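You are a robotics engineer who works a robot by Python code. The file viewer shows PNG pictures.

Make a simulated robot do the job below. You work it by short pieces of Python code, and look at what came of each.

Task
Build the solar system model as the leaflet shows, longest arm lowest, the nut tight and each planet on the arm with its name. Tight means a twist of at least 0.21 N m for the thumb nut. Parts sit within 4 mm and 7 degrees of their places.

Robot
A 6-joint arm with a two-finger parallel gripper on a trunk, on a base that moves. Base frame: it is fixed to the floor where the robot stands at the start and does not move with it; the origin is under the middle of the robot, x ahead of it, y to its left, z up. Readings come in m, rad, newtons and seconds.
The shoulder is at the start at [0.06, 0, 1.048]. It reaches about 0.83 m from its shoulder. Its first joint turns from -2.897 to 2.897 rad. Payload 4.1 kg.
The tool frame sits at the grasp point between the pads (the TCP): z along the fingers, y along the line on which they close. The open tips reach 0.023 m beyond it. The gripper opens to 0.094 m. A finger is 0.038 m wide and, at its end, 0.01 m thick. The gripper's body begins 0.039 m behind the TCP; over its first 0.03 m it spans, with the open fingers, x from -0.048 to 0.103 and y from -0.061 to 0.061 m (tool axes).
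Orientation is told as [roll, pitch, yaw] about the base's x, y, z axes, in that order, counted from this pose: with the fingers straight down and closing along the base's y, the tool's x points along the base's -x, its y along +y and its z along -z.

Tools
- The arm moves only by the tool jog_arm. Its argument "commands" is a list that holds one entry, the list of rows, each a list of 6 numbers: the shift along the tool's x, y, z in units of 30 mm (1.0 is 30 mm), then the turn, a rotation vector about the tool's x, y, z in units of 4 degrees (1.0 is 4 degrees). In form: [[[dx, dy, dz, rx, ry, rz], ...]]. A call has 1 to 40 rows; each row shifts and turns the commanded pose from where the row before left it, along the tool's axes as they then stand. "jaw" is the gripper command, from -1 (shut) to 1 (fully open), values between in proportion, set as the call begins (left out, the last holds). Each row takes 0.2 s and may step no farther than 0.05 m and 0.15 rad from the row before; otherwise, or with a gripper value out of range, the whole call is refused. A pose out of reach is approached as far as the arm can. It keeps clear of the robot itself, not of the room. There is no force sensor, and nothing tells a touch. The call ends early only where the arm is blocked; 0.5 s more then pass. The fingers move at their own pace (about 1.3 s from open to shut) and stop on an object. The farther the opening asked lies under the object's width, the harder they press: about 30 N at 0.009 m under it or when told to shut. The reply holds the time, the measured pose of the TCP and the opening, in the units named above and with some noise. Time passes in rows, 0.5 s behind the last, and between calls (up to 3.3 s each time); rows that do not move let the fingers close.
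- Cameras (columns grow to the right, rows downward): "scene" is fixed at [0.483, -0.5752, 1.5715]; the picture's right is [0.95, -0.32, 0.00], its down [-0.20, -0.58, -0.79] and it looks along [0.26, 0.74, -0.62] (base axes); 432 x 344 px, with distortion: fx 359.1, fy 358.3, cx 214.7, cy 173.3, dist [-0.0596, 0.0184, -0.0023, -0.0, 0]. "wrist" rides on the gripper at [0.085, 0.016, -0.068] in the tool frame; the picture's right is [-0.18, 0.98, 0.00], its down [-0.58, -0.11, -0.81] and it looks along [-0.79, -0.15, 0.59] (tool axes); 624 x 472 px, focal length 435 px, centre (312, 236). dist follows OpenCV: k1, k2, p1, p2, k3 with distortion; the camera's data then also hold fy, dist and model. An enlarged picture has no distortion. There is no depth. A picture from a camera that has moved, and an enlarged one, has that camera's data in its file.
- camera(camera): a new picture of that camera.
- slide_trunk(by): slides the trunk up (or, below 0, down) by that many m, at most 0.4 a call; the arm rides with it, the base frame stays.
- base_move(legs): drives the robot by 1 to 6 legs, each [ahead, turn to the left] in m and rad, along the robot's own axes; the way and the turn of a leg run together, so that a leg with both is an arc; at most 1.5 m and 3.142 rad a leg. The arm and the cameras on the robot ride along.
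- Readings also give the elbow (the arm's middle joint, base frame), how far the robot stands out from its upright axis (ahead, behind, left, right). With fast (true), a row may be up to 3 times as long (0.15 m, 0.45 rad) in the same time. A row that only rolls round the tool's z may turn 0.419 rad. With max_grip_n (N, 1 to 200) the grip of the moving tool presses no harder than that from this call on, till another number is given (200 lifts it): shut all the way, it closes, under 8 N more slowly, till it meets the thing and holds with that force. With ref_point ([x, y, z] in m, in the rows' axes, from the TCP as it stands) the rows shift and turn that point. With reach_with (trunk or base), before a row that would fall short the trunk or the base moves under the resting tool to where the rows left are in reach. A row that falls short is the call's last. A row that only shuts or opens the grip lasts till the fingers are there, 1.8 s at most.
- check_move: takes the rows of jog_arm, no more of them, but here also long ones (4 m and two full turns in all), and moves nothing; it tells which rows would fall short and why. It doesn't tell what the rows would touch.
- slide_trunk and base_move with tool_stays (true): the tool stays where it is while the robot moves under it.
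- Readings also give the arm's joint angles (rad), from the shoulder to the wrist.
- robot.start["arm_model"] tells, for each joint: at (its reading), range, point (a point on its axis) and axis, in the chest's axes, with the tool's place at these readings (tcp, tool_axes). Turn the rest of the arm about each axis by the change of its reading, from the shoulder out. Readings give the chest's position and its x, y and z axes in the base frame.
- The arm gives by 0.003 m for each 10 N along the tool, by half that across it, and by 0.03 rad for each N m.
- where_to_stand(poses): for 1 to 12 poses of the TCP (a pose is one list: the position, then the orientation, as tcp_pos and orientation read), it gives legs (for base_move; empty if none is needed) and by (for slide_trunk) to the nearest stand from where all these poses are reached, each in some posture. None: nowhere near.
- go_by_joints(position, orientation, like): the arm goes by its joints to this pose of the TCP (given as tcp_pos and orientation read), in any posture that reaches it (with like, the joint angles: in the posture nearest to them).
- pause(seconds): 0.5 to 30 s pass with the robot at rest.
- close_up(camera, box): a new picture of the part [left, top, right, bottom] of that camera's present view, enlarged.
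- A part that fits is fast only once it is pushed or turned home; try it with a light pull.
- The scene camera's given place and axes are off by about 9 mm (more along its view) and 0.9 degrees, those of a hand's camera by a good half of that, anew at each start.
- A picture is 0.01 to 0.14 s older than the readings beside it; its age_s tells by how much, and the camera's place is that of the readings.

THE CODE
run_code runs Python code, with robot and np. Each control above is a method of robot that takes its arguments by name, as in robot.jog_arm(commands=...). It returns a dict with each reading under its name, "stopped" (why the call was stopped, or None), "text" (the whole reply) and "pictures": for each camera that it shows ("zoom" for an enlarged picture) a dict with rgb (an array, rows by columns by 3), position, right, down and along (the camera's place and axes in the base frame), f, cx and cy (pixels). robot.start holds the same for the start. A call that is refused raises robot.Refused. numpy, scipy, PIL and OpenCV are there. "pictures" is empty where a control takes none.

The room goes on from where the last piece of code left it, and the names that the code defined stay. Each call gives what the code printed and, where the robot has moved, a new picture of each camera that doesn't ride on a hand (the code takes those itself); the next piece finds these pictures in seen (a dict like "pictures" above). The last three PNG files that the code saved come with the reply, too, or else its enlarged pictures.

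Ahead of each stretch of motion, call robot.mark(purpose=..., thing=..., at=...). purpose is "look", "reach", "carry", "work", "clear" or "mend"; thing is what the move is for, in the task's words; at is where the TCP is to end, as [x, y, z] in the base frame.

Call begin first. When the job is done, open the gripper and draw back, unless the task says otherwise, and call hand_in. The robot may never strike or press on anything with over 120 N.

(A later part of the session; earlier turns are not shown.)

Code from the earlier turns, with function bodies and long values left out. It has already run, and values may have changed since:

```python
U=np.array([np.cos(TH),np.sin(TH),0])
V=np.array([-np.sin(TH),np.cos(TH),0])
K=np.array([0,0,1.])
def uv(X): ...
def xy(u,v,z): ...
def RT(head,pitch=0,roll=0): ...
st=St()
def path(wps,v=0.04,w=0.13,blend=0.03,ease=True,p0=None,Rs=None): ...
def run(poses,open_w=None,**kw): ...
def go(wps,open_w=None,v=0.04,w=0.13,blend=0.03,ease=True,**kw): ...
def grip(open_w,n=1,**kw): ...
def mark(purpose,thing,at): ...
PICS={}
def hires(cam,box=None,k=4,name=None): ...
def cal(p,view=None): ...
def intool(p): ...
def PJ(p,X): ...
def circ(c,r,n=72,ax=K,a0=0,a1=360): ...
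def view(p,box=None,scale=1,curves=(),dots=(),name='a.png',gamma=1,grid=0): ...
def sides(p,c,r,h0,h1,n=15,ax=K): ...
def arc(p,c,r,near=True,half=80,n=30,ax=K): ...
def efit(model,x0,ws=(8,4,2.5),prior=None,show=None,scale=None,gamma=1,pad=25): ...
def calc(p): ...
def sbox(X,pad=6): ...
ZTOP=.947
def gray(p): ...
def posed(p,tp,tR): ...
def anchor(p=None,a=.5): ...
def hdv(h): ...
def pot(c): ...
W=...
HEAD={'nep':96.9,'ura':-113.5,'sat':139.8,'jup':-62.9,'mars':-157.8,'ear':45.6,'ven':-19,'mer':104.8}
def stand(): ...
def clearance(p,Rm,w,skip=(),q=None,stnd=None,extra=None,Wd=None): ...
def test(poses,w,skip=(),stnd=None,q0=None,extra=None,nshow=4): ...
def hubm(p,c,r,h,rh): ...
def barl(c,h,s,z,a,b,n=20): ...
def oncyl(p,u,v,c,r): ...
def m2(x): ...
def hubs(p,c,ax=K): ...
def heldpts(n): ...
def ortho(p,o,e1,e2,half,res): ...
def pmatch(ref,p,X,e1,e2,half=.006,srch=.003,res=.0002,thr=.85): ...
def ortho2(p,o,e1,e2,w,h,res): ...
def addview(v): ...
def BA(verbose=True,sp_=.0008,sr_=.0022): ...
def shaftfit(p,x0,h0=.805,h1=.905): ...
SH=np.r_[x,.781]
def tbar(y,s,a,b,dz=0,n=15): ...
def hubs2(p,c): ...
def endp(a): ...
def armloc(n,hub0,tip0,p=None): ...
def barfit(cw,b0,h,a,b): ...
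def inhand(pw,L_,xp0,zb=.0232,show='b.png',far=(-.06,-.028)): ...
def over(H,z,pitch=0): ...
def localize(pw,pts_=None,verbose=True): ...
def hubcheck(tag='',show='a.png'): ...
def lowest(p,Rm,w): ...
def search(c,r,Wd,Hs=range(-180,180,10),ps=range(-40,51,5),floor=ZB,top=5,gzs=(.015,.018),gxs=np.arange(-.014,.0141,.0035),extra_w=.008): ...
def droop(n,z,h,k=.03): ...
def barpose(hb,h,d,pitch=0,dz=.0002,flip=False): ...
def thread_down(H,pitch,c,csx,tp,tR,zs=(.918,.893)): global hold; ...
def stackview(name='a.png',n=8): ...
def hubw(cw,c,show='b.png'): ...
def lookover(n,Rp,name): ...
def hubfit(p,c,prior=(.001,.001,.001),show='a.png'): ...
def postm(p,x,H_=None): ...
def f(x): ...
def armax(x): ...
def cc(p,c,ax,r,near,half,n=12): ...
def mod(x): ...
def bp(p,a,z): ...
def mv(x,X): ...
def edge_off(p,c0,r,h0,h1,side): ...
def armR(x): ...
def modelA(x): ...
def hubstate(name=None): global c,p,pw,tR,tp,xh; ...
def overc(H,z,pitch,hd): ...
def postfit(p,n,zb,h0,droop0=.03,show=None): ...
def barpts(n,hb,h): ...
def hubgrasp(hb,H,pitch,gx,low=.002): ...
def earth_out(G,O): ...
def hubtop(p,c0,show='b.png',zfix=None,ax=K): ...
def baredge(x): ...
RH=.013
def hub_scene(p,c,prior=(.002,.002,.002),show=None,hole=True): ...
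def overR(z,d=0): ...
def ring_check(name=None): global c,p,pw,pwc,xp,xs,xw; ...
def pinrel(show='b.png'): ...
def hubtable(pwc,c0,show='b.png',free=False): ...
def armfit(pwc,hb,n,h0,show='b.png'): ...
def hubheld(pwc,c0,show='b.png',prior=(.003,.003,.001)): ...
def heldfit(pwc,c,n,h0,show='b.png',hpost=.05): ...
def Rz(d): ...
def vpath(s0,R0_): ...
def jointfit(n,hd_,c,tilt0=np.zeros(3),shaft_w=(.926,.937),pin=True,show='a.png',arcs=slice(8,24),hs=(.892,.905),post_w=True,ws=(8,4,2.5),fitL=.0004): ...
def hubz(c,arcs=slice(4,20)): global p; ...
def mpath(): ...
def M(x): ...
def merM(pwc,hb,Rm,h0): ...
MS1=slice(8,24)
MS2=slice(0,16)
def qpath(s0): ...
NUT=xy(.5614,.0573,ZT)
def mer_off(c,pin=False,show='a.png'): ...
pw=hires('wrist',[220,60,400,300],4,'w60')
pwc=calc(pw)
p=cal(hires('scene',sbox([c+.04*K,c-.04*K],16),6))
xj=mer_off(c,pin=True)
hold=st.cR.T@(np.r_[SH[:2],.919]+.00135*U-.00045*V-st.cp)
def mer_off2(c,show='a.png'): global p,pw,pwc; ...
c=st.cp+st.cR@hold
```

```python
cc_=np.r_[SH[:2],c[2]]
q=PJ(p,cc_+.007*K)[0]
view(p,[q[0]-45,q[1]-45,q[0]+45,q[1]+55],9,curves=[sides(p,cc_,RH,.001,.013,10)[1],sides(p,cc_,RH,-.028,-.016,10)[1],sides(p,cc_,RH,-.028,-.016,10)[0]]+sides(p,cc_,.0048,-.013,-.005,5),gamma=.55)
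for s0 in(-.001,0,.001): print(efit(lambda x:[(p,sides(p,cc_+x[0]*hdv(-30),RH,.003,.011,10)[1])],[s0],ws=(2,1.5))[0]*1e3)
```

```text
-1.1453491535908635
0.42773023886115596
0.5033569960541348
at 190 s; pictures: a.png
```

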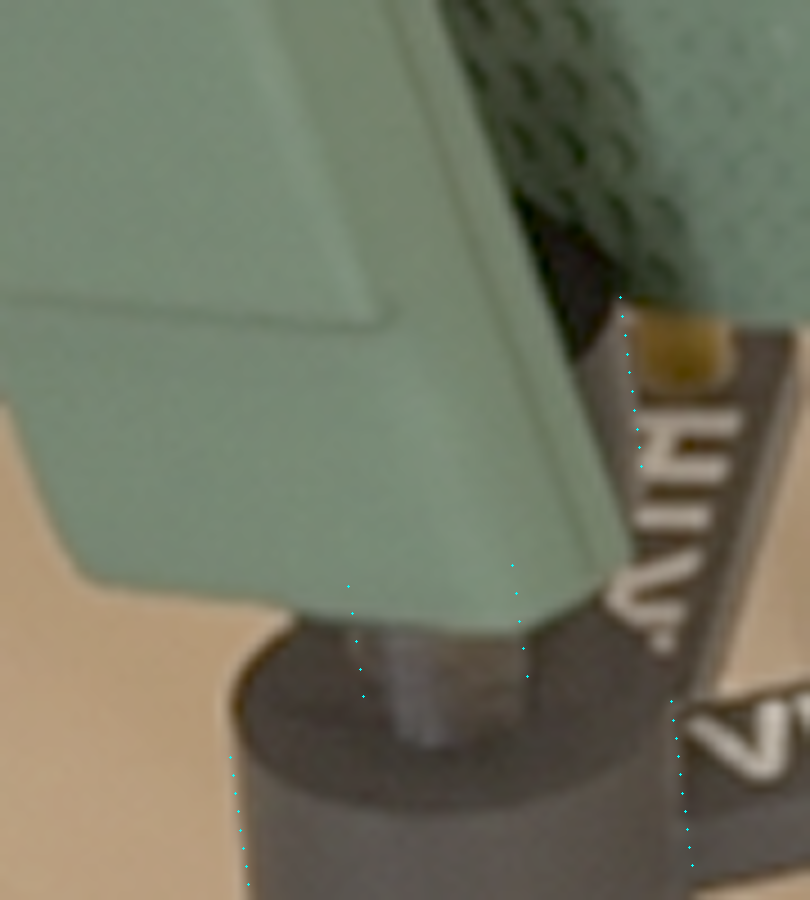

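```python
hold=st.cR.T@(st.cp+st.cR@hold+.00055*U+.0001*V-st.cp)
go([overR(.9145),overR(.9095)],v=.003,blend=.001)
c=st.cp+st.cR@hold
pw=hires('wrist',[240,110,396,300],4); pwc=calc(pw); view(pwc,scale=1.2,gamma=.6,name='b.png')
p=cal(hires('scene',sbox([c+.04*K,c-.04*K],16),6)); cc_=np.r_[SH[:2],c[2]]; q=PJ(p,cc_+.007*K)[0]
view(p,[q[0]-55,q[1]-55,q[0]+55,q[1]+55],7,curves=[circ(cc_+.014*K,RH,24),sides(p,cc_,RH,.001,.013,10)[1]],gamma=.55)
```

```text
t 191.2 uv [0.6981 0.1128 0.9414] err mm [1.9 0.2 0.6] mrad [ 2.2 -0.5  3.3] open 0.0249 q [ 0.295  0.304  0.     2.011 -0.384  0.836  1.742] stop None
at 191 s; pictures: scene, b.png, a.png
```

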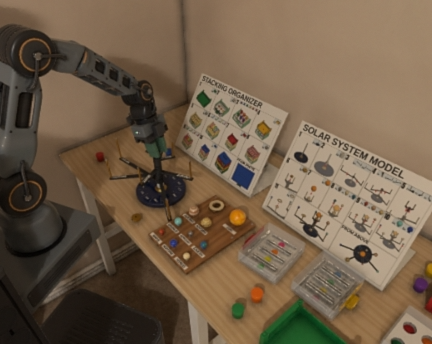

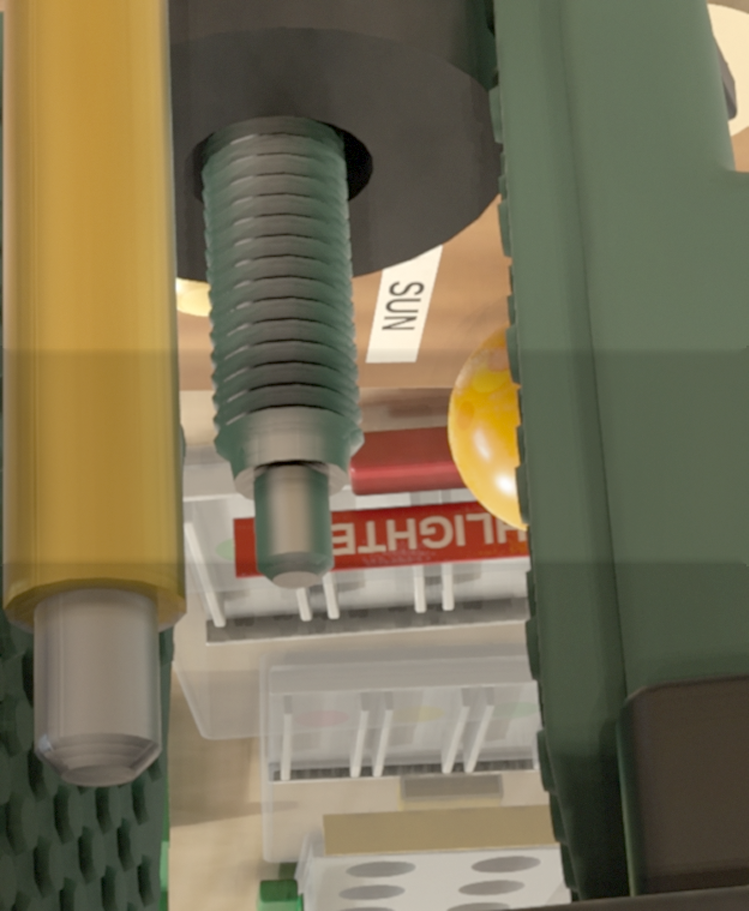

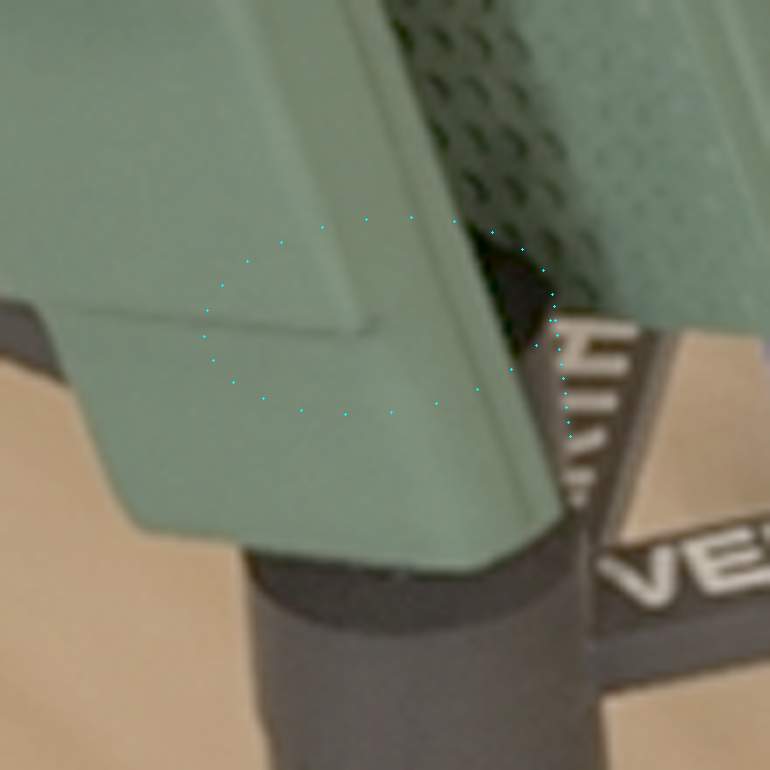

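```python
go([overR(.9035)],v=.004,blend=0)
mark('clear','Mercury arm',st.cp+.07*K)
grip(.034,1)
pw=hires('wrist',[200,0,420,300],3,'w61'); view(pw,scale=1.2,gamma=.6,name='b.png')
W['mer']=droop('mer',.903,HEAD['mer'],.03)
print([k for k in PICS if k.startswith('w')][:12])
GN=(NUT+K*(.004+.023),RT(-8)); preN=(GN[0]+.055*K-.012*hdv(27),RT(-8))
def npath(): return [(st.cp+.03*K,st.cR),(st.cp+.075*K,RT(-72,13)),(xy(.60,.065,1.005),RT(-30,3)),(xy(.545,.05,.93),RT(-8,0)),preN]
q1=test(path(npath(),.008,.04,.03),.036,nshow=6)
```

```text
t 192.3 uv [0.6969 0.1111 0.9352] err mm [ 0.7 -1.5  0.4] mrad [ 2.2 -0.5  3.3] open 0.0249 q [ 0.295  0.314  0.     2.018 -0.389  0.819  1.751] stop None
 t 193.1 uv [0.6969 0.1111 0.9349] err mm [ 0.7 -1.5  0.1] mrad [ 2.2 -0.5  3.3] open 0.0341 q [ 0.295  0.314  0.     2.018 -0.389  0.819  1.751] stop None
['w0', 'w1', 'w2', 'w3', 'w4', 'w5', 'w6', 'w7', 'w8', 'w9', 'w10', 'w12']
n 53 ikerr 0.0000 qend [ 0.62  0.25  0.    2.53 -0.    0.36 -0.02] min|q6| 0.36 q4 1.97..2.54 maxstep 0.06 [(1.8, 'mer', 'finger', 0), (10.0, 'shaft', 'finger', 0), (10.8, 'ven', 'finger', 0), (20.7, 'mars', 'finger', 34), (24.6, 'ear', 'finger', 0), (45.0, 'nut', 'finger', 52)]
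at 193 s; pictures: scene, b.png
```

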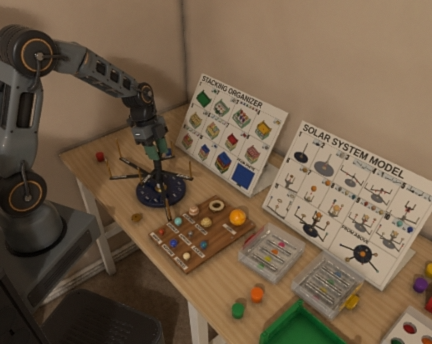

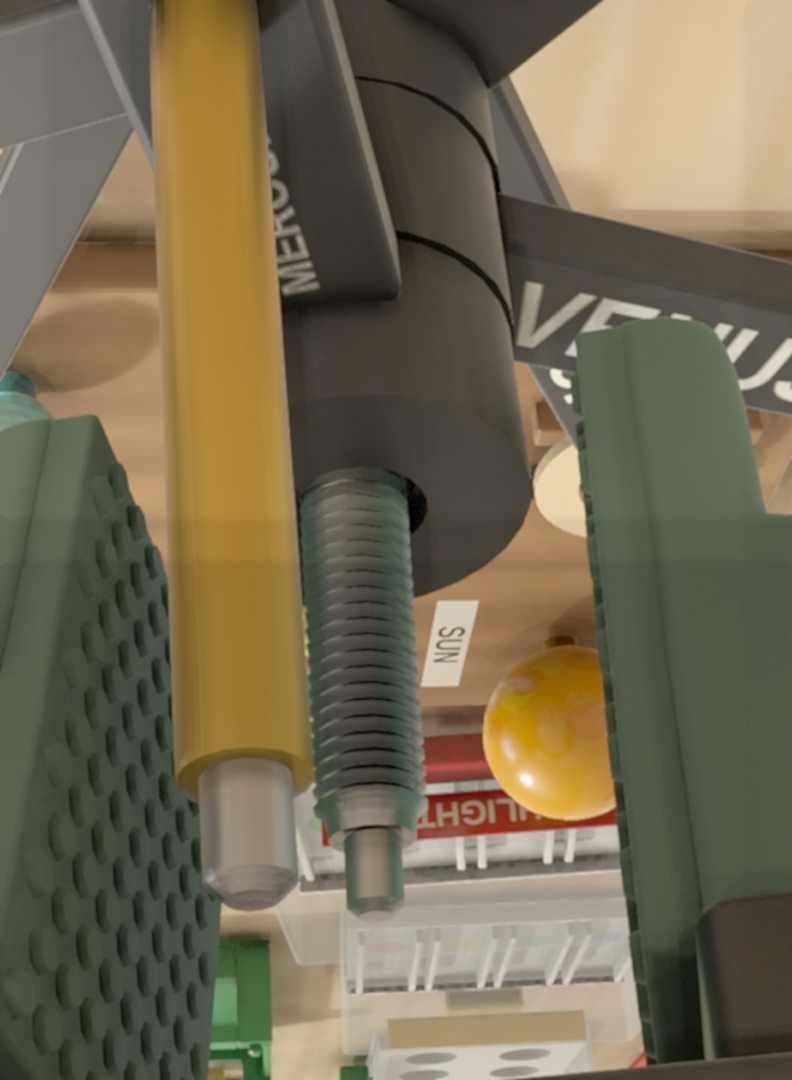

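```python
first=(st.cp+.007*K,st.cR)
def npath(): return [(st.cp+.035*K,st.cR),(st.cp+.075*K,RT(-72,13)),(xy(.60,.065,1.008),RT(-30,3)),(xy(.548,.051,.94),RT(-8,0)),preN]
ps_=[first]+path(npath(),.032,.13,.03,p0=first[0]); test(ps_,.044,nshow=5)
mark('reach','thumb nut',GN[0])
run(ps_,.044)
pw=hires('wrist',[0,0,624,330],2,'w62'); anchor(pw,.6); pwc=calc(pw)
view(pwc,curves=[circ(NUT+.014*K,.017,36),W['mars'][:,:3][np.linalg.norm(W['mars'][:,:3]-SH,axis=1)>.1]],gamma=.7,name='b.png')
p=cal(hires('scene',sbox([NUT,NUT+.13*K],20),6)); view(p,scale=2.5,curves=[circ(NUT+.014*K,.017,24)],gamma=.7)
```

```text
n 17 ikerr 0.0000 qend [ 0.62  0.25  0.    2.53 -0.    0.36 -0.02] min|q6| 0.36 q4 1.97..2.54 maxstep 0.19 [(6.1, 'mer', 'finger', 0), (7.6, 'ven', 'finger', 0), (14.0, 'shaft', 'finger', 0), (24.3, 'mars', 'finger', 11), (28.6, 'ear', 'finger', 0)]
 t 196.9 uv [0.555  0.0519 0.8401] err mm [ 4.3  0.1 -0.9] mrad [-1.  -0.2 -0.3] open 0.0438 q [ 0.616  0.25   0.     2.527 -0.003  0.367 -0.012] stop None
at 197 s; pictures: scene, b.png, a.png
```

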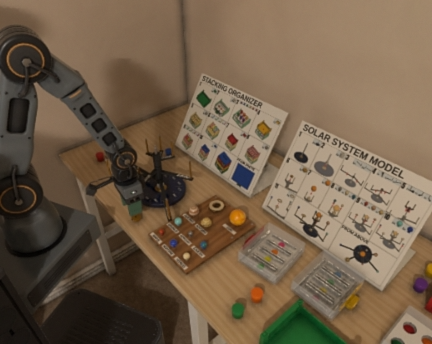

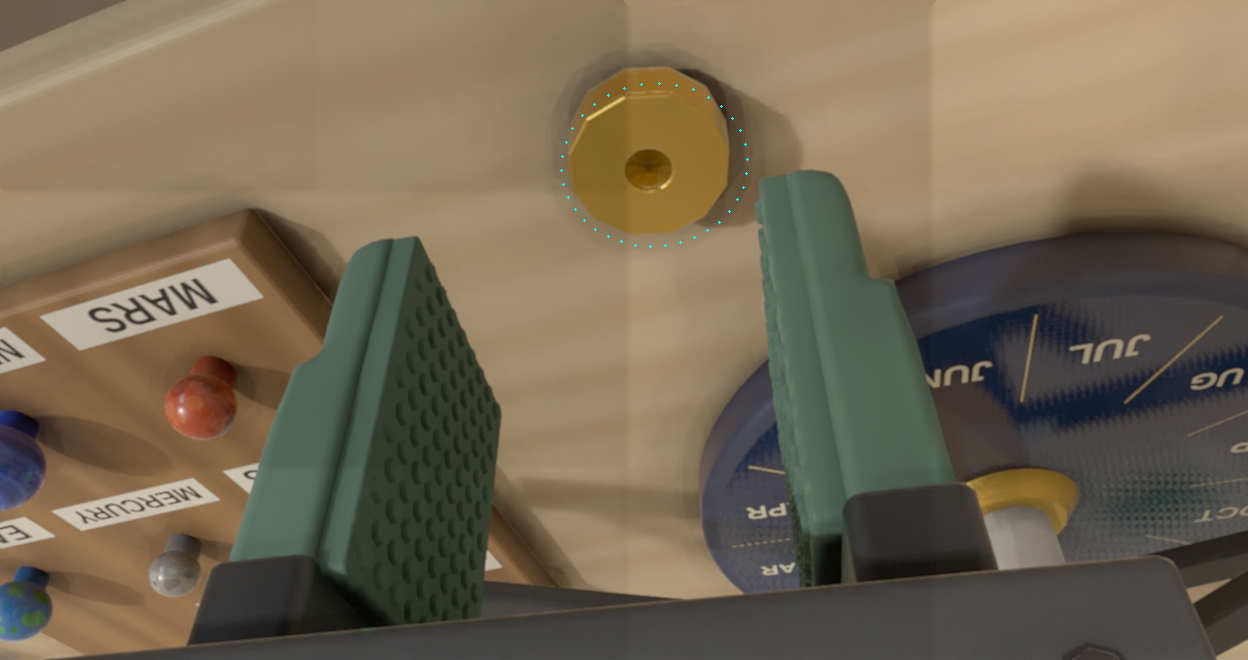

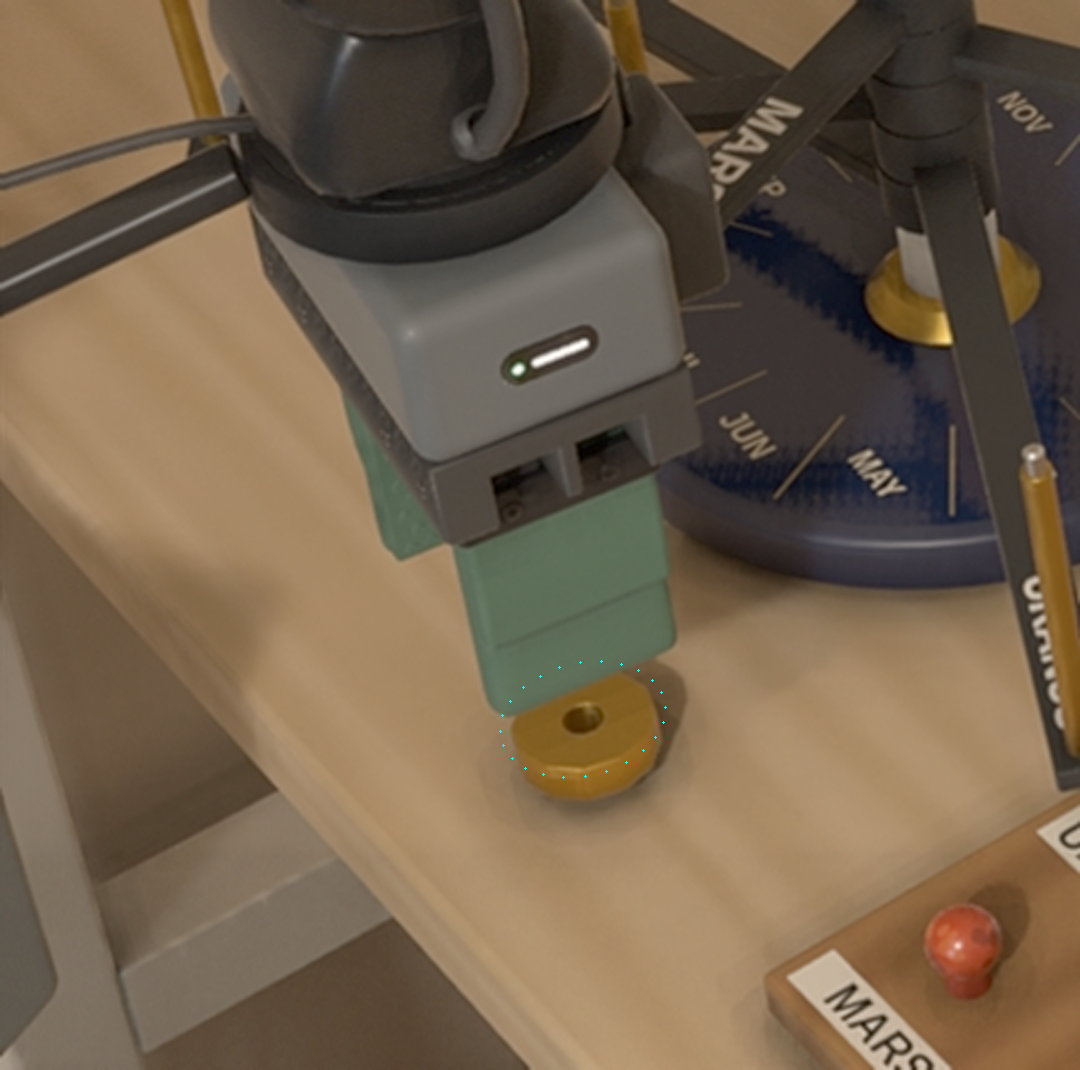

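```python
pwn=hires('wrist',[270,20,380,130],5,'w63'); tp,tR=localize(pw); pwn=posed(pwn,tp,tR)
def poly(c,r,ph,idx=range(12),ax=K,n=5):
    "edges of a 12-gon with corner radius r; ph = heading of a flat's normal"
    out=[]
    for k in idx:
        a=c+r*hdv(ph+30*k-15); b=c+r*hdv(ph+30*k+15); out.append(np.linspace(a+(b-a)*.15,b-(b-a)*.15,n))
    return out
def M(x):
    c=x[:3]; ph=x[4]*1e3
    return [(pwn,e_) for e_ in poly(c,x[3],ph,[-3,-2,-1,0,1,2,3])]+[(pwn,circ(c,x[5],16)),(p,circ(c,x[5],16))]
best=[]
for ph in(-15,-8,0,8):
    x=efit(M,np.r_[NUT+.014*K,.015,ph*1e-3,.004],ws=(25,12,6,3)); best.append((efit.med,x)); print(uv(x[:3]),x[3:],efit.med)
xn=min(best,key=lambda a:a[0])[1]; xn=efit(M,xn,ws=(4,),show='a.png',gamma=.8,pad=60)
view(pwn,scale=1.8,name='b.png',gamma=.8)
```

```text
localize n 4 med 0.33 vs commanded [ 1.1548  0.7396 -0.1042] [ 0.3027  0.033  -1.4079]
[0.5617 0.0572 0.773 ] [ 0.015  -0.0169  0.0043] 0.5013407348077599
[0.5617 0.0572 0.773 ] [ 0.015  -0.0169  0.0043] 0.5130179109524822
[0.5617 0.0572 0.773 ] [0.0151 0.012  0.0043] 0.5833315450612419
[0.5616 0.0572 0.773 ] [0.015  0.0128 0.0043] 0.5999342642429465
at 197 s; pictures: a.png, b.png
```

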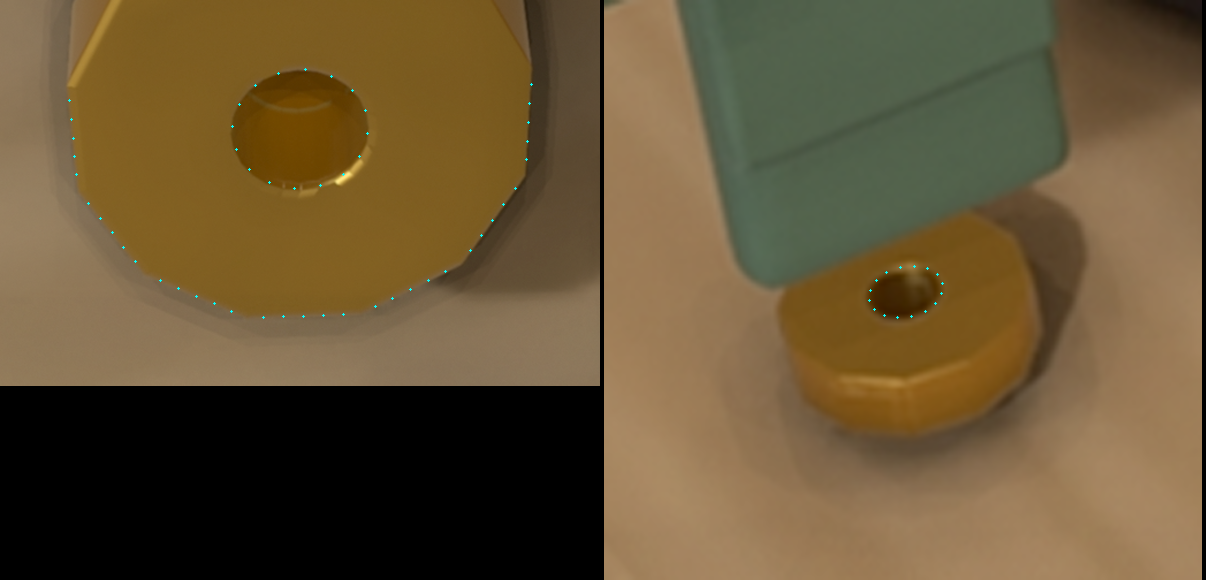

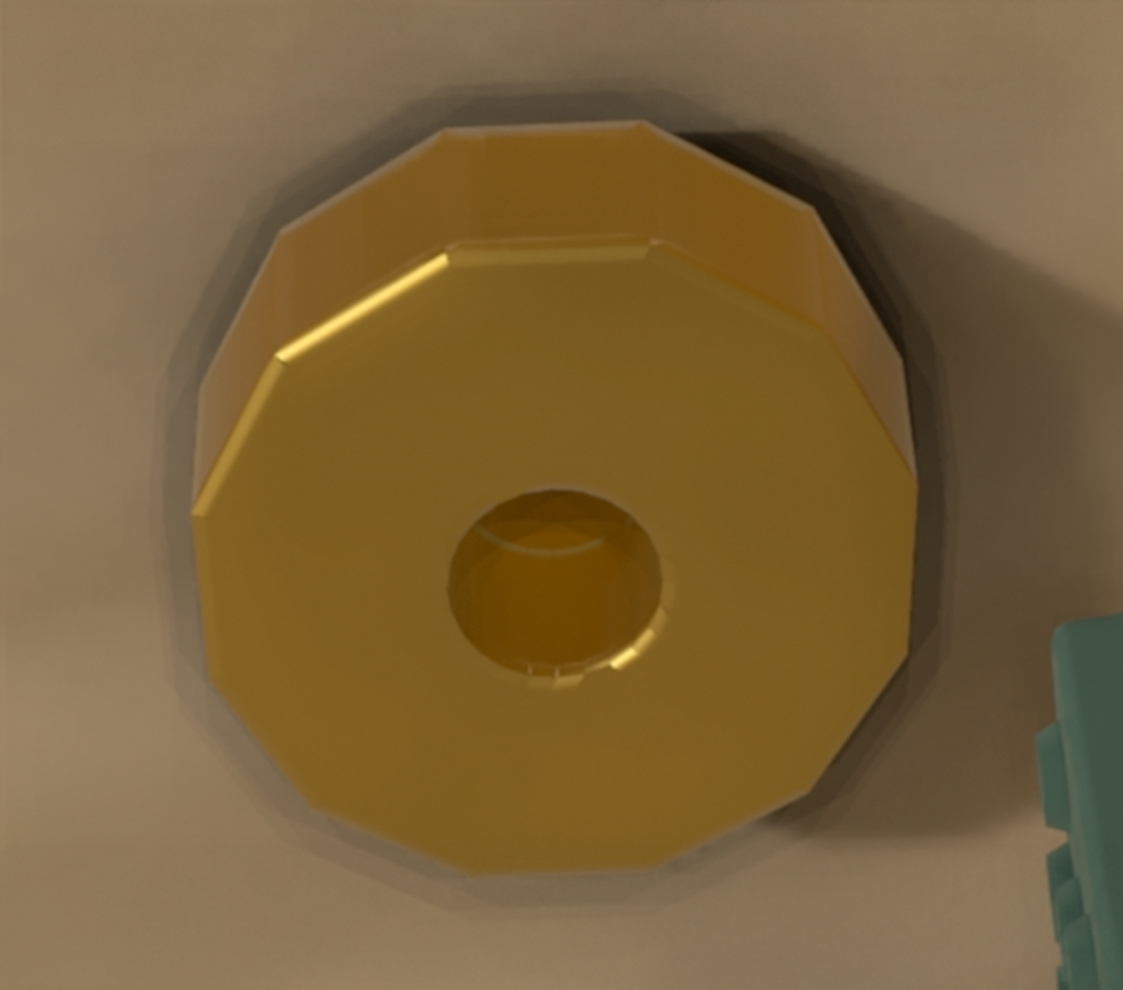

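```python
st.cp,st.cR=tp.copy(),tR.copy()
NT=xn[:3].copy(); Hn=-11
GN=(NT+K*(.023-.0085),RT(Hn))
ps_=path([(GN[0]+.02*K-.002*hdv(27),GN[1]),GN],.012,.1,.008); test(ps_,.044,skip=('nut',))
mark('reach','thumb nut',GN[0])
run(ps_)
pw=hires('wrist',[220,80,400,260],4,'w64'); pwi=intool(pw)
def nut_tool(pwi,c0,ph0,idx=(-1,0,1,5,6,7),show='a.png',prior=(.002,.002,.0006,.01)):
    "nut's top centre in the tool frame; ph: angle of a flat's normal from tool x"
    def pe(c,ph):
        out=[]
        for k in idx:
            f=lambda a:c+.015*np.array([np.cos(np.radians(a)),np.sin(np.radians(a)),0]); a,b=f(ph+30*k-15),f(ph+30*k+15); out.append(np.linspace(a+(b-a)*.15,b-(b-a)*.15,6))
        return out
    t=np.linspace(0,2*np.pi,20,endpoint=False)
    def M(x): return [(pwi,e_) for e_,k in zip(pe(x[:3],x[3]*1e3),idx) if k>2]+[(pwi,x[:3]+.0043*np.c_[np.cos(t),np.sin(t),0*t])]+[(pwi,e_+[0,0,.0003]) for e_,k in zip(pe(x[:3],x[3]*1e3),idx) if k<=2]
    return efit(M,np.r_[c0,ph0*1e-3],ws=(20,10,5,3),prior=prior,show=show,gamma=.8,pad=80)
xt=nut_tool(pwi,np.array([0,0,.0145]),6); print(xt*1e3)
```

```text
n 7 ikerr 0.0000 qend [ 0.6   0.47  0.    2.48 -0.    0.19  0.06] min|q6| 0.19 q4 2.48..2.52 maxstep 0.04 [(9.6, 'mars', 'housing', 6), (28.4, 'disc', 'finger', 6), (43.0, 'ura', 'box', 6), (65.7, 'p_mars', 'finger', 4)]
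 t 198.8 uv [0.5623 0.0538 0.7895] err mm [ 0.6 -3.4  2. ] mrad [-2.2  0.6 -2. ] open 0.0438 q [ 0.602  0.463  0.     2.478 -0.007  0.202  0.058] stop None
[ 0.0237  1.3867 15.611   6.0221]
at 199 s; pictures: scene, a.png
```

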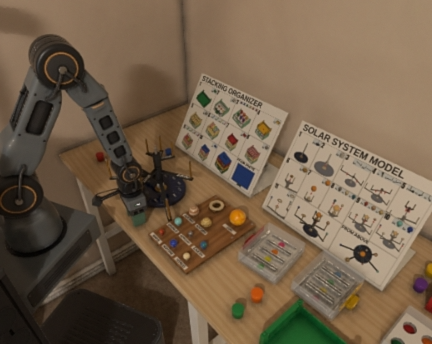

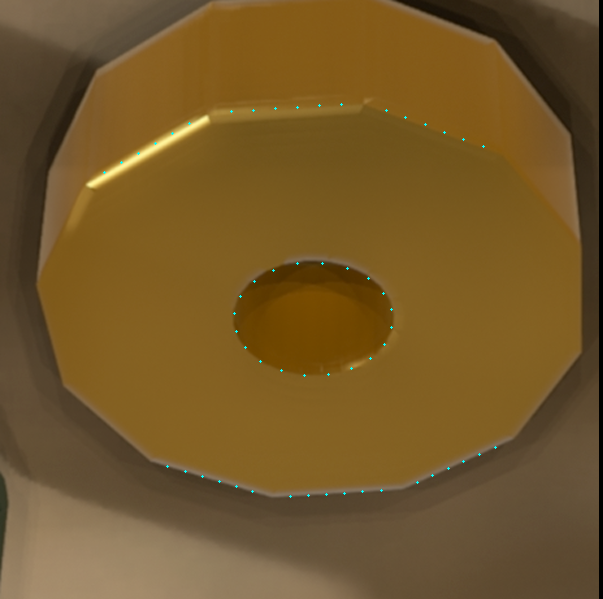

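```python
P=st.cp+.0011*st.cR[:,1]-.0005*K
run([(P,st.cR)]*3,0.)
pw=hires('wrist',[220,80,400,260],4,'w65'); pwi=intool(pw)
xt=nut_tool(pwi,np.array([0,0,.0152]),1); print(xt*1e3)
p=cal(hires('scene',sbox([NUT,NUT+.06*K],20),6)); view(p,scale=2.5,curves=[circ(NT,.015,24)],gamma=.7,name='b.png')
```

```text
t 199.6 uv [0.5619 0.0567 0.7898] err mm [ 0.  -1.5  2.8] mrad [-2.6  2.5 -2. ] open 0.0271 q [ 0.597  0.463  0.     2.478 -0.009  0.202  0.065] stop None
[ 0.4119  0.3375 15.1772  8.1621]
at 200 s; pictures: scene, a.png, b.png
```

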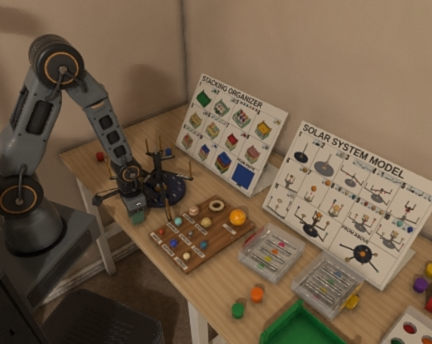

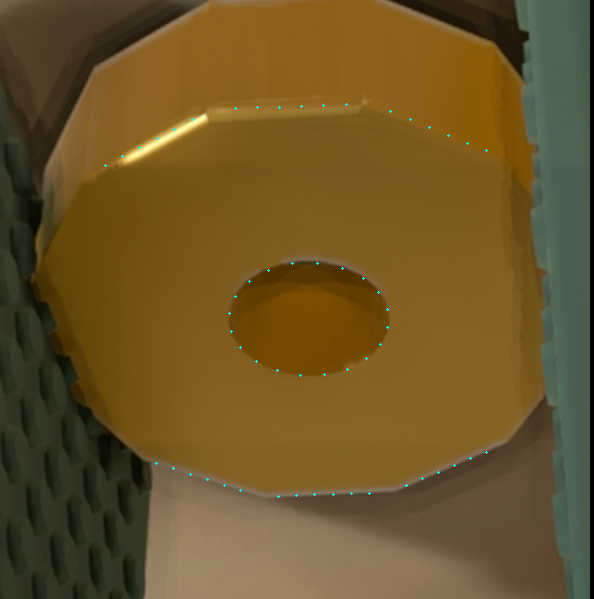

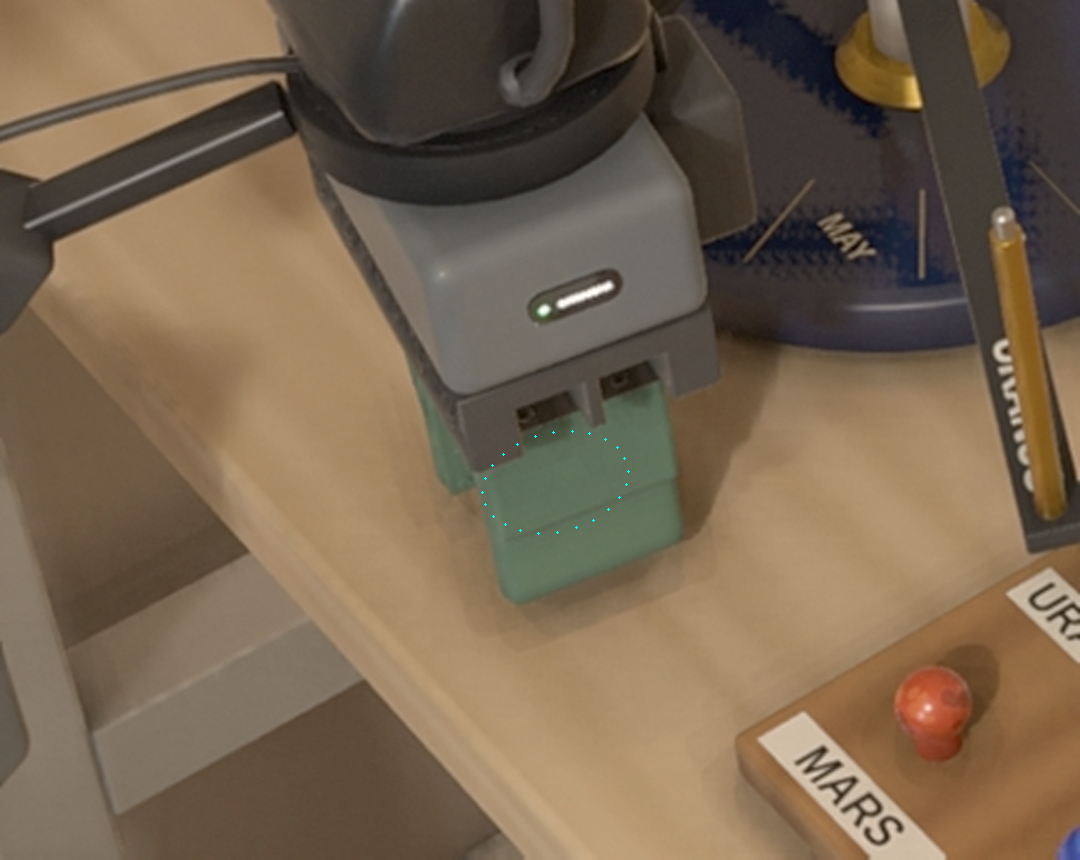

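```python
pwf=intool(hires('wrist',[100,90,260,330],3,'w66'))
im=np.asarray(pwf['rgb']).astype(int); g=(im[...,1]-im[...,0])>2
pts=[]
for yy in range(60,im.shape[0],25):
    xs_=np.where(np.convolve(g[yy],np.ones(5),'same')>=5)[0]
    if len(xs_)==0: continue
    x_=xs_[0]-2; d=pwf['along']+pwf['right']*(x_-pwf['cx'])/pwf['f']+pwf['down']*(yy-pwf['cy'])/pwf['f']; o=pwf['position']
    t=-(o[:2]@d[:2])/(d[:2]@d[:2]); X=o+t*d; pts.append((x_,yy)); print(yy,np.round(X*1e3,1),round(np.hypot(*X[:2])*1e3,1))
view(pwf,dots=[np.array(pts)],scale=1.3,name='b.png')
p=cal(hires('scene',sbox([np.r_[SH[:2],.89],np.r_[SH[:2],.97]+.04*hdv(105),np.r_[SH[:2],.96]+.06*hdv(-19)],10),6,'s66'))
for n,z in(('mer',.9035),('ven',.889),('ear',.8745)):
    r_=postfit(p,n,z,HEAD[n]); print(n,r_[0],r_[1],uv(r_[2]-SH),r_[2][2])
view(p,scale=2.5,gamma=.7,curves=[circ(np.r_[SH[:2],.917],RH,24)])
```

```text
85 [ 14.4 -24.1  27.8] 28.0
110 [ 15.5 -25.   23. ] 29.5
135 [ 15.8 -25.3  19.3] 29.8
160 [ 15.8 -25.3  16. ] 29.9
185 [ 15.8 -25.3  12.8] 29.8
210 [ 15.8 -25.2   9.8] 29.7
235 [ 15.8 -25.2   6.8] 29.8
260 [ 17.  -26.2   2.8] 31.2
285 [ 18.  -26.9  -0.7] 32.3
310 [ 18.1 -27.   -3.4] 32.5
335 [ 18.3 -27.1  -6.1] 32.7
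360 [ 18.4 -27.1  -8.7] 32.8
385 [ 18.4 -27.2 -11.2] 32.8
410 [ 18.4 -27.2 -13.5] 32.8
435 [ 18.4 -27.2 -15.8] 32.8
460 [ 18.4 -27.2 -18. ] 32.8
485 [ 18.5 -27.2 -20.2] 32.9
510 [ 18.5 -27.2 -22.3] 32.9
535 [ 18.5 -27.2 -24.3] 32.9
560 [ 11.1 -21.  -22.7] 23.7
585 [ 11.  -20.8 -24.7] 23.5
610 [ 10.1 -19.9 -26.4] 22.3
635 [  9.1 -18.7 -28. ] 20.8
660 [  8.2 -17.6 -29.6] 19.4
mer 106.96646175914839 -0.0002914584934748622 [-0.0102  0.0335  0.1781] 0.9590977395014422
ven -12.359162508146069 0.018937561108557717 [ 0.0534 -0.0117  0.1643] 0.9452509375983943
ear 46.253690927080946 0.003459115166803337 [0.0501 0.0523 0.1561] 0.9370791760370187
at 200 s; pictures: b.png, a.png
```

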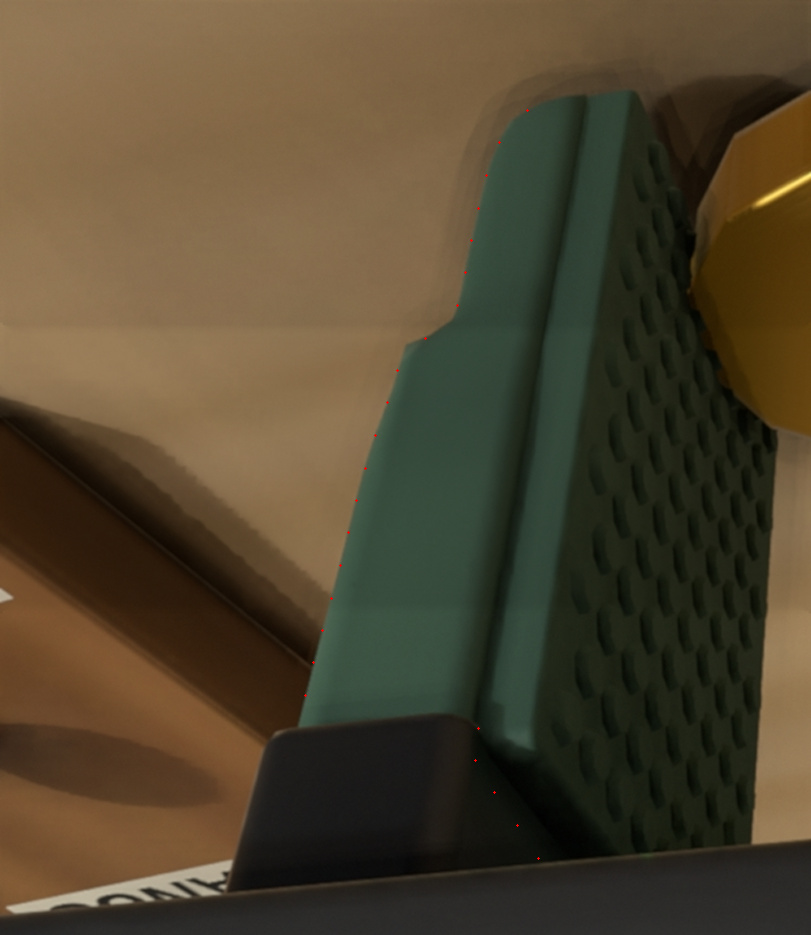

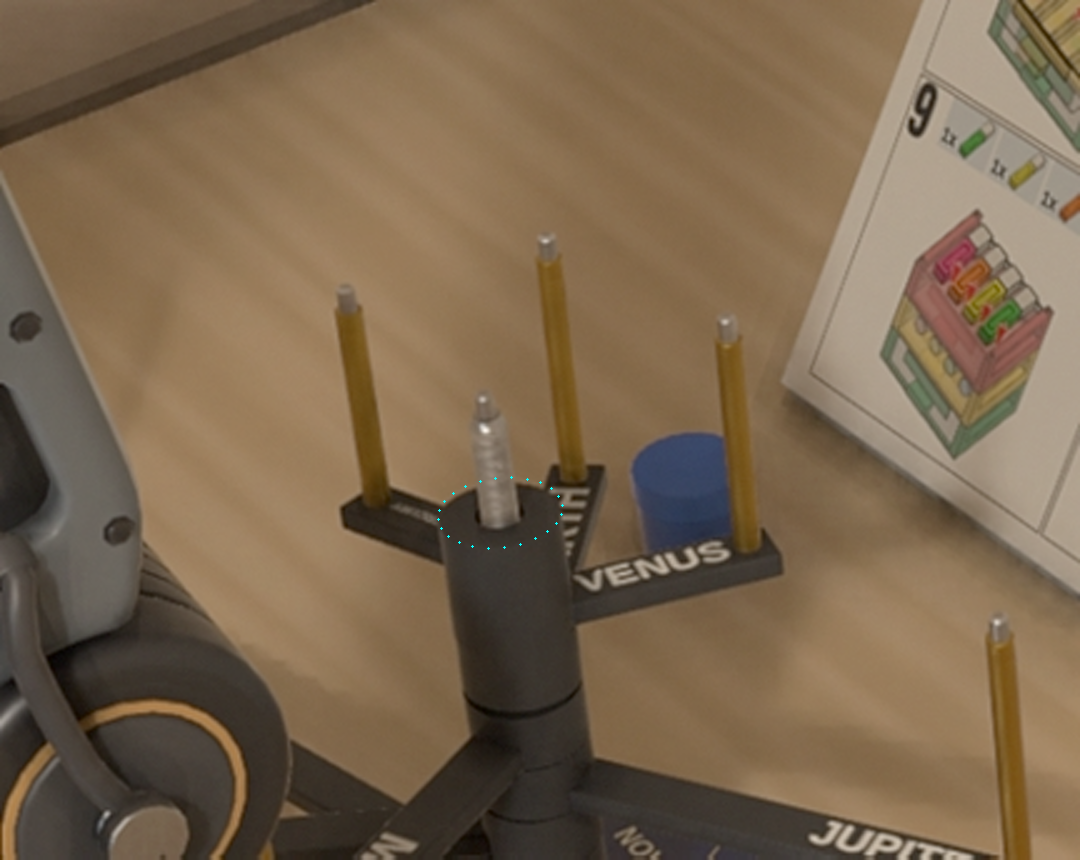

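```python
W['mer']=droop('mer',.9025,107,.0)
hold=np.array([xt[0],xt[1],xt[2]+.014]); H0=135
O=over(H0,.955,0)
wps=[(st.cp+.03*K-.004*hdv(27),st.cR),(st.cp+.115*K-.012*hdv(27),RT(-9)),(xy(.565,.058,.985),RT(35)),(xy(.66,.10,1.005),RT(110)),(O[0]+.008*K,O[1]),O]
ps_=path(wps,.035,.145,.025); test(path(wps,.008,.04,.025),.027,skip=('nut',),nshow=4); 
mark('carry','thumb nut',over(H0,.939,0)[0])
run(ps_)
pw=hires('wrist',[0,0,624,330],2,'w67'); tp,tR=localize(pw); pwp=posed(pw,tp,tR); c=tp+tR@hold; print('nut by hand',uv(c-SH)*1e3)
view(pwp,curves=[circ(c+.014*K,.0043,16),circ(np.r_[SH[:2],ZTOP],.002,12),circ(np.r_[SH[:2],.917],RH,24)],gamma=.7,name='b.png')
p=cal(hires('scene',sbox([c+.06*K+.035*hdv(105),c-.06*K],20),6,'s67')); view(p,scale=2.5,curves=[circ(c+.014*K,.015,24),circ(c+.004*K,.015,24)],gamma=.7)
```

```text
n 80 ikerr 0.0000 qend [ 0.4   0.24  0.    1.93  0.    0.97 -2.3 ] min|q6| 0.20 q4 1.93..2.52 maxstep 0.04 [(9.2, 'mer', 'finger', 79), (10.0, 'mars', 'housing', 0), (18.2, 'shaft', 'finger', 79), (30.2, 'ven', 'finger', 79)]
 t 204.8 uv [0.6935 0.1163 0.9868] err mm [-3.6 -2.6  2.6] mrad [-0.8 -1.8  5.9] open 0.0272 q [ 0.401  0.23   0.     1.936 -0.002  0.976 -2.302] stop None
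only 0
nut by hand [ -0.6789   0.7541 174.8994]
at 205 s; pictures: scene, b.png, a.png
```

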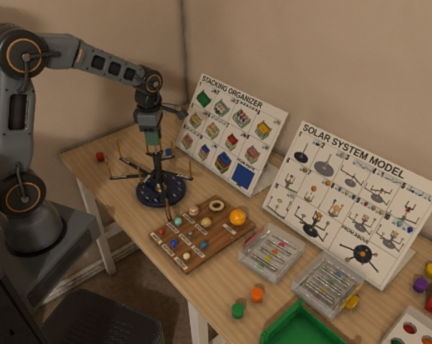

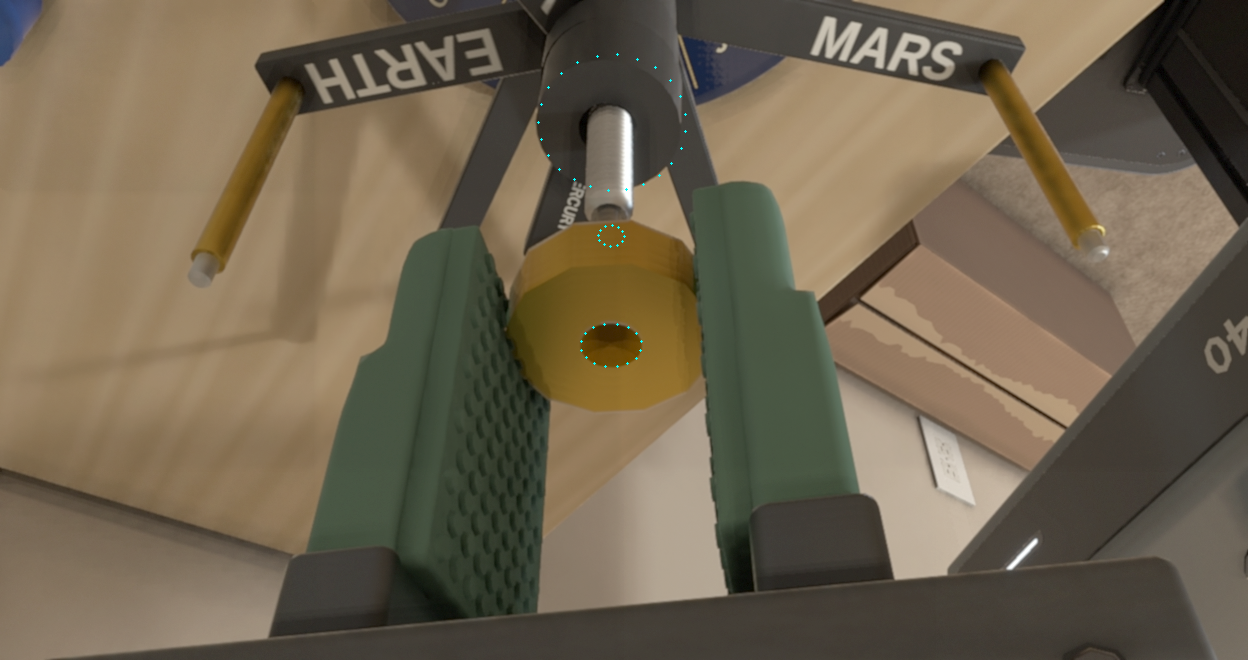

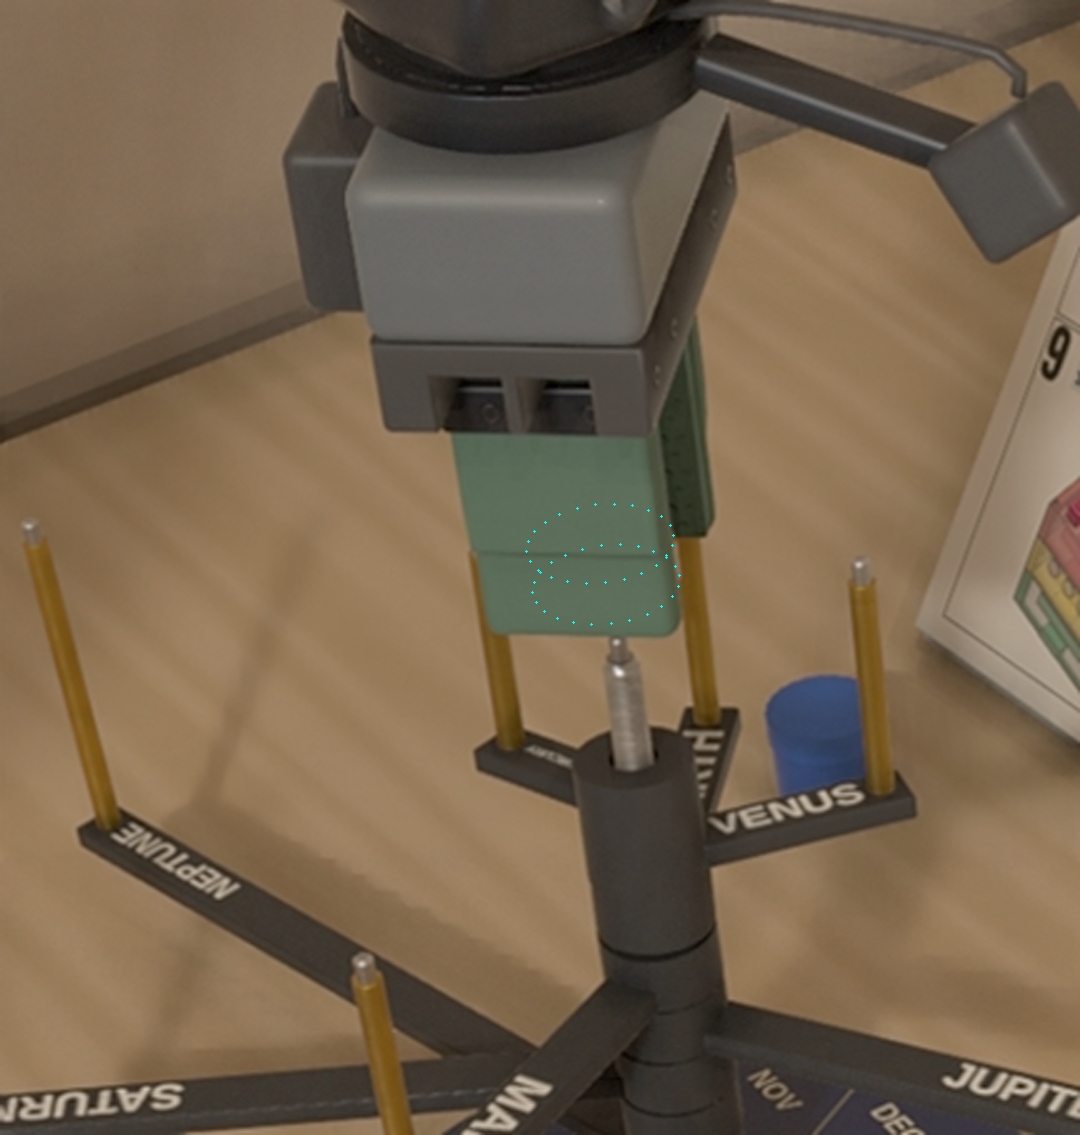

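```python
def axis_scene(p,tp,tR,w,show='a.png'):
    l=hdv(-30); yy=w/2+.008
    cands=[np.array([sx*.0185,sy*yy,0]) for sx in(1,-1) for sy in(1,-1)]
    a=max(cands,key=lambda v:(tR@v)@l)
    def M(x): return [(p,np.linspace(tp+tR@(s*a+[0,0,.008]),tp+tR@(s*a+[0,0,.019]),10)+l*(x[0]+s*x[1])) for s in(1,-1)]
    x=efit(M,[0,0],ws=(7,4,2.5),prior=(.003,.0007),show=show,gamma=.7); ax=tp+tR@[0,0,.02]+l*x[0]
    return (ax-SH)@l,x[1]
ls,_=axis_scene(p,tp,tR,.0272); s0=shaftfit(p,SH,.921,.936) ; print('axis lat',ls*1e3,_,'shaft',s0*1e3)
def thread_wrist(pwp,z0,z1,show='b.png'):
    d=SH-pwp['position']; d[2]=0; d/=np.linalg.norm(d); l=np.cross(K,d)
    x=efit(lambda x:[(pwp,s_) for s_ in sides(pwp,np.r_[SH[:2],0]+x[0]*l,x[1],z0,z1,20)],[0,.0039],ws=(10,5,3),prior=(.003,.0003),show=show,gamma=.7); return x[0],l
sw,lw=thread_wrist(pwp,.922,.937); print('thread in wrist',sw*1e3,uv(lw))
xt=nut_tool(intool(pw),np.array([0.0004,.0003,.0152]),8,show=None); print(xt*1e3)
nut_rel=tR@xt[:3]; nut_rel[2]=0
off=np.r_[np.linalg.solve(np.array([lw[:2],hdv(-30)[:2]]),[(tp+tR@[0,0,.02]-SH)@lw-sw,ls-s0]),0]; print('axis off',uv(off)*1e3,'nut rel',uv(nut_rel)*1e3)
```

```text
axis lat -1.9282700658502028 0.0017622622760339966 shaft -1.1792838380791684
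thread in wrist -0.5145262629849436 [-0.8393 -0.5437  0.    ]
[-1.4361 -0.0913 17.1856  6.5552]
axis off [-0.6999  0.2857  0.    ] nut rel [-0.9408  1.0549  0.    ]
at 205 s; pictures: a.png, b.png
```

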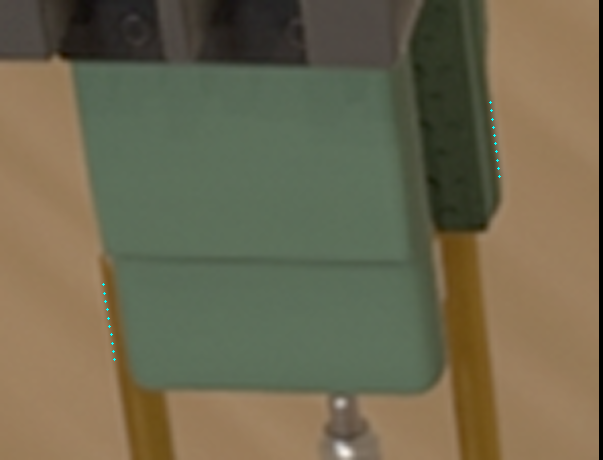

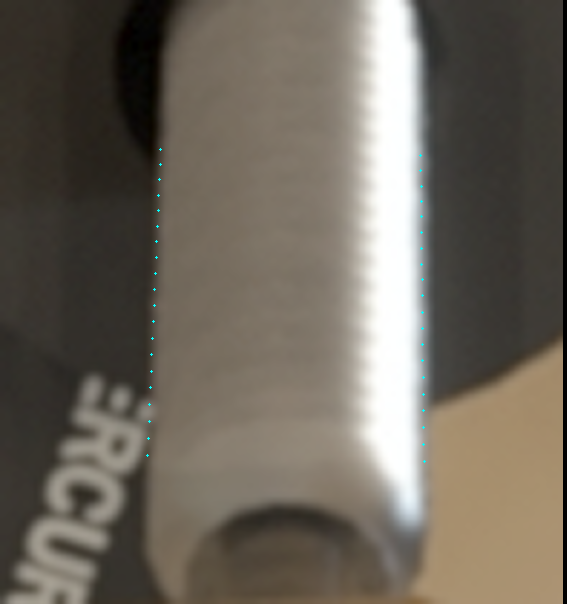

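```python
def axis_scene(p,tp,tR,w,show='a.png',zr=(-.014,-.002)):
    l=hdv(-30); yy=w/2+.011
    cands=[np.array([sx*.0185,sy*yy,0]) for sx in(1,-1) for sy in(1,-1)]
    a=max(cands,key=lambda v:(tR@v)@l)
    def M(x): return [(p,np.linspace(tp+tR@(s*a+[0,0,zr[0]]),tp+tR@(s*a+[0,0,zr[1]]),12)+l*(x[0]+s*x[1])) for s in(1,-1)]
    x=efit(M,[0,0],ws=(7,4,2.5),prior=(.003,.001),show=show,gamma=.7); ax=tp+tR@[0,0,.02]+l*x[0]
    return (ax-SH)@l,x[1]
def thread_scene(p,z0=.921,z1=.936): return efit(lambda x:[(p,s) for s in sides(p,np.r_[SH[:2],0]+x[0]*hdv(-30),x[1],z0,z1,20)],[0.,.0038],ws=(4,2.5,2),prior=(.002,.0003))[0]
ls,e_=axis_scene(p,tp,tR,.0272); s0=thread_scene(p); print('axis lat',ls*1e3,e_,'thread',s0*1e3)
off=np.r_[np.linalg.solve(np.array([lw[:2],hdv(-30)[:2]]),[(tp+tR@[0,0,.02]-SH)@lw-sw,ls-s0]),0]; print('axis off',uv(off)*1e3)
```

```text
axis lat -1.2702831337024536 0.0012570112080941193 thread -0.15515353698270984
axis off [-0.9235  0.6308  0.    ]
at 205 s; pictures: a.png
```

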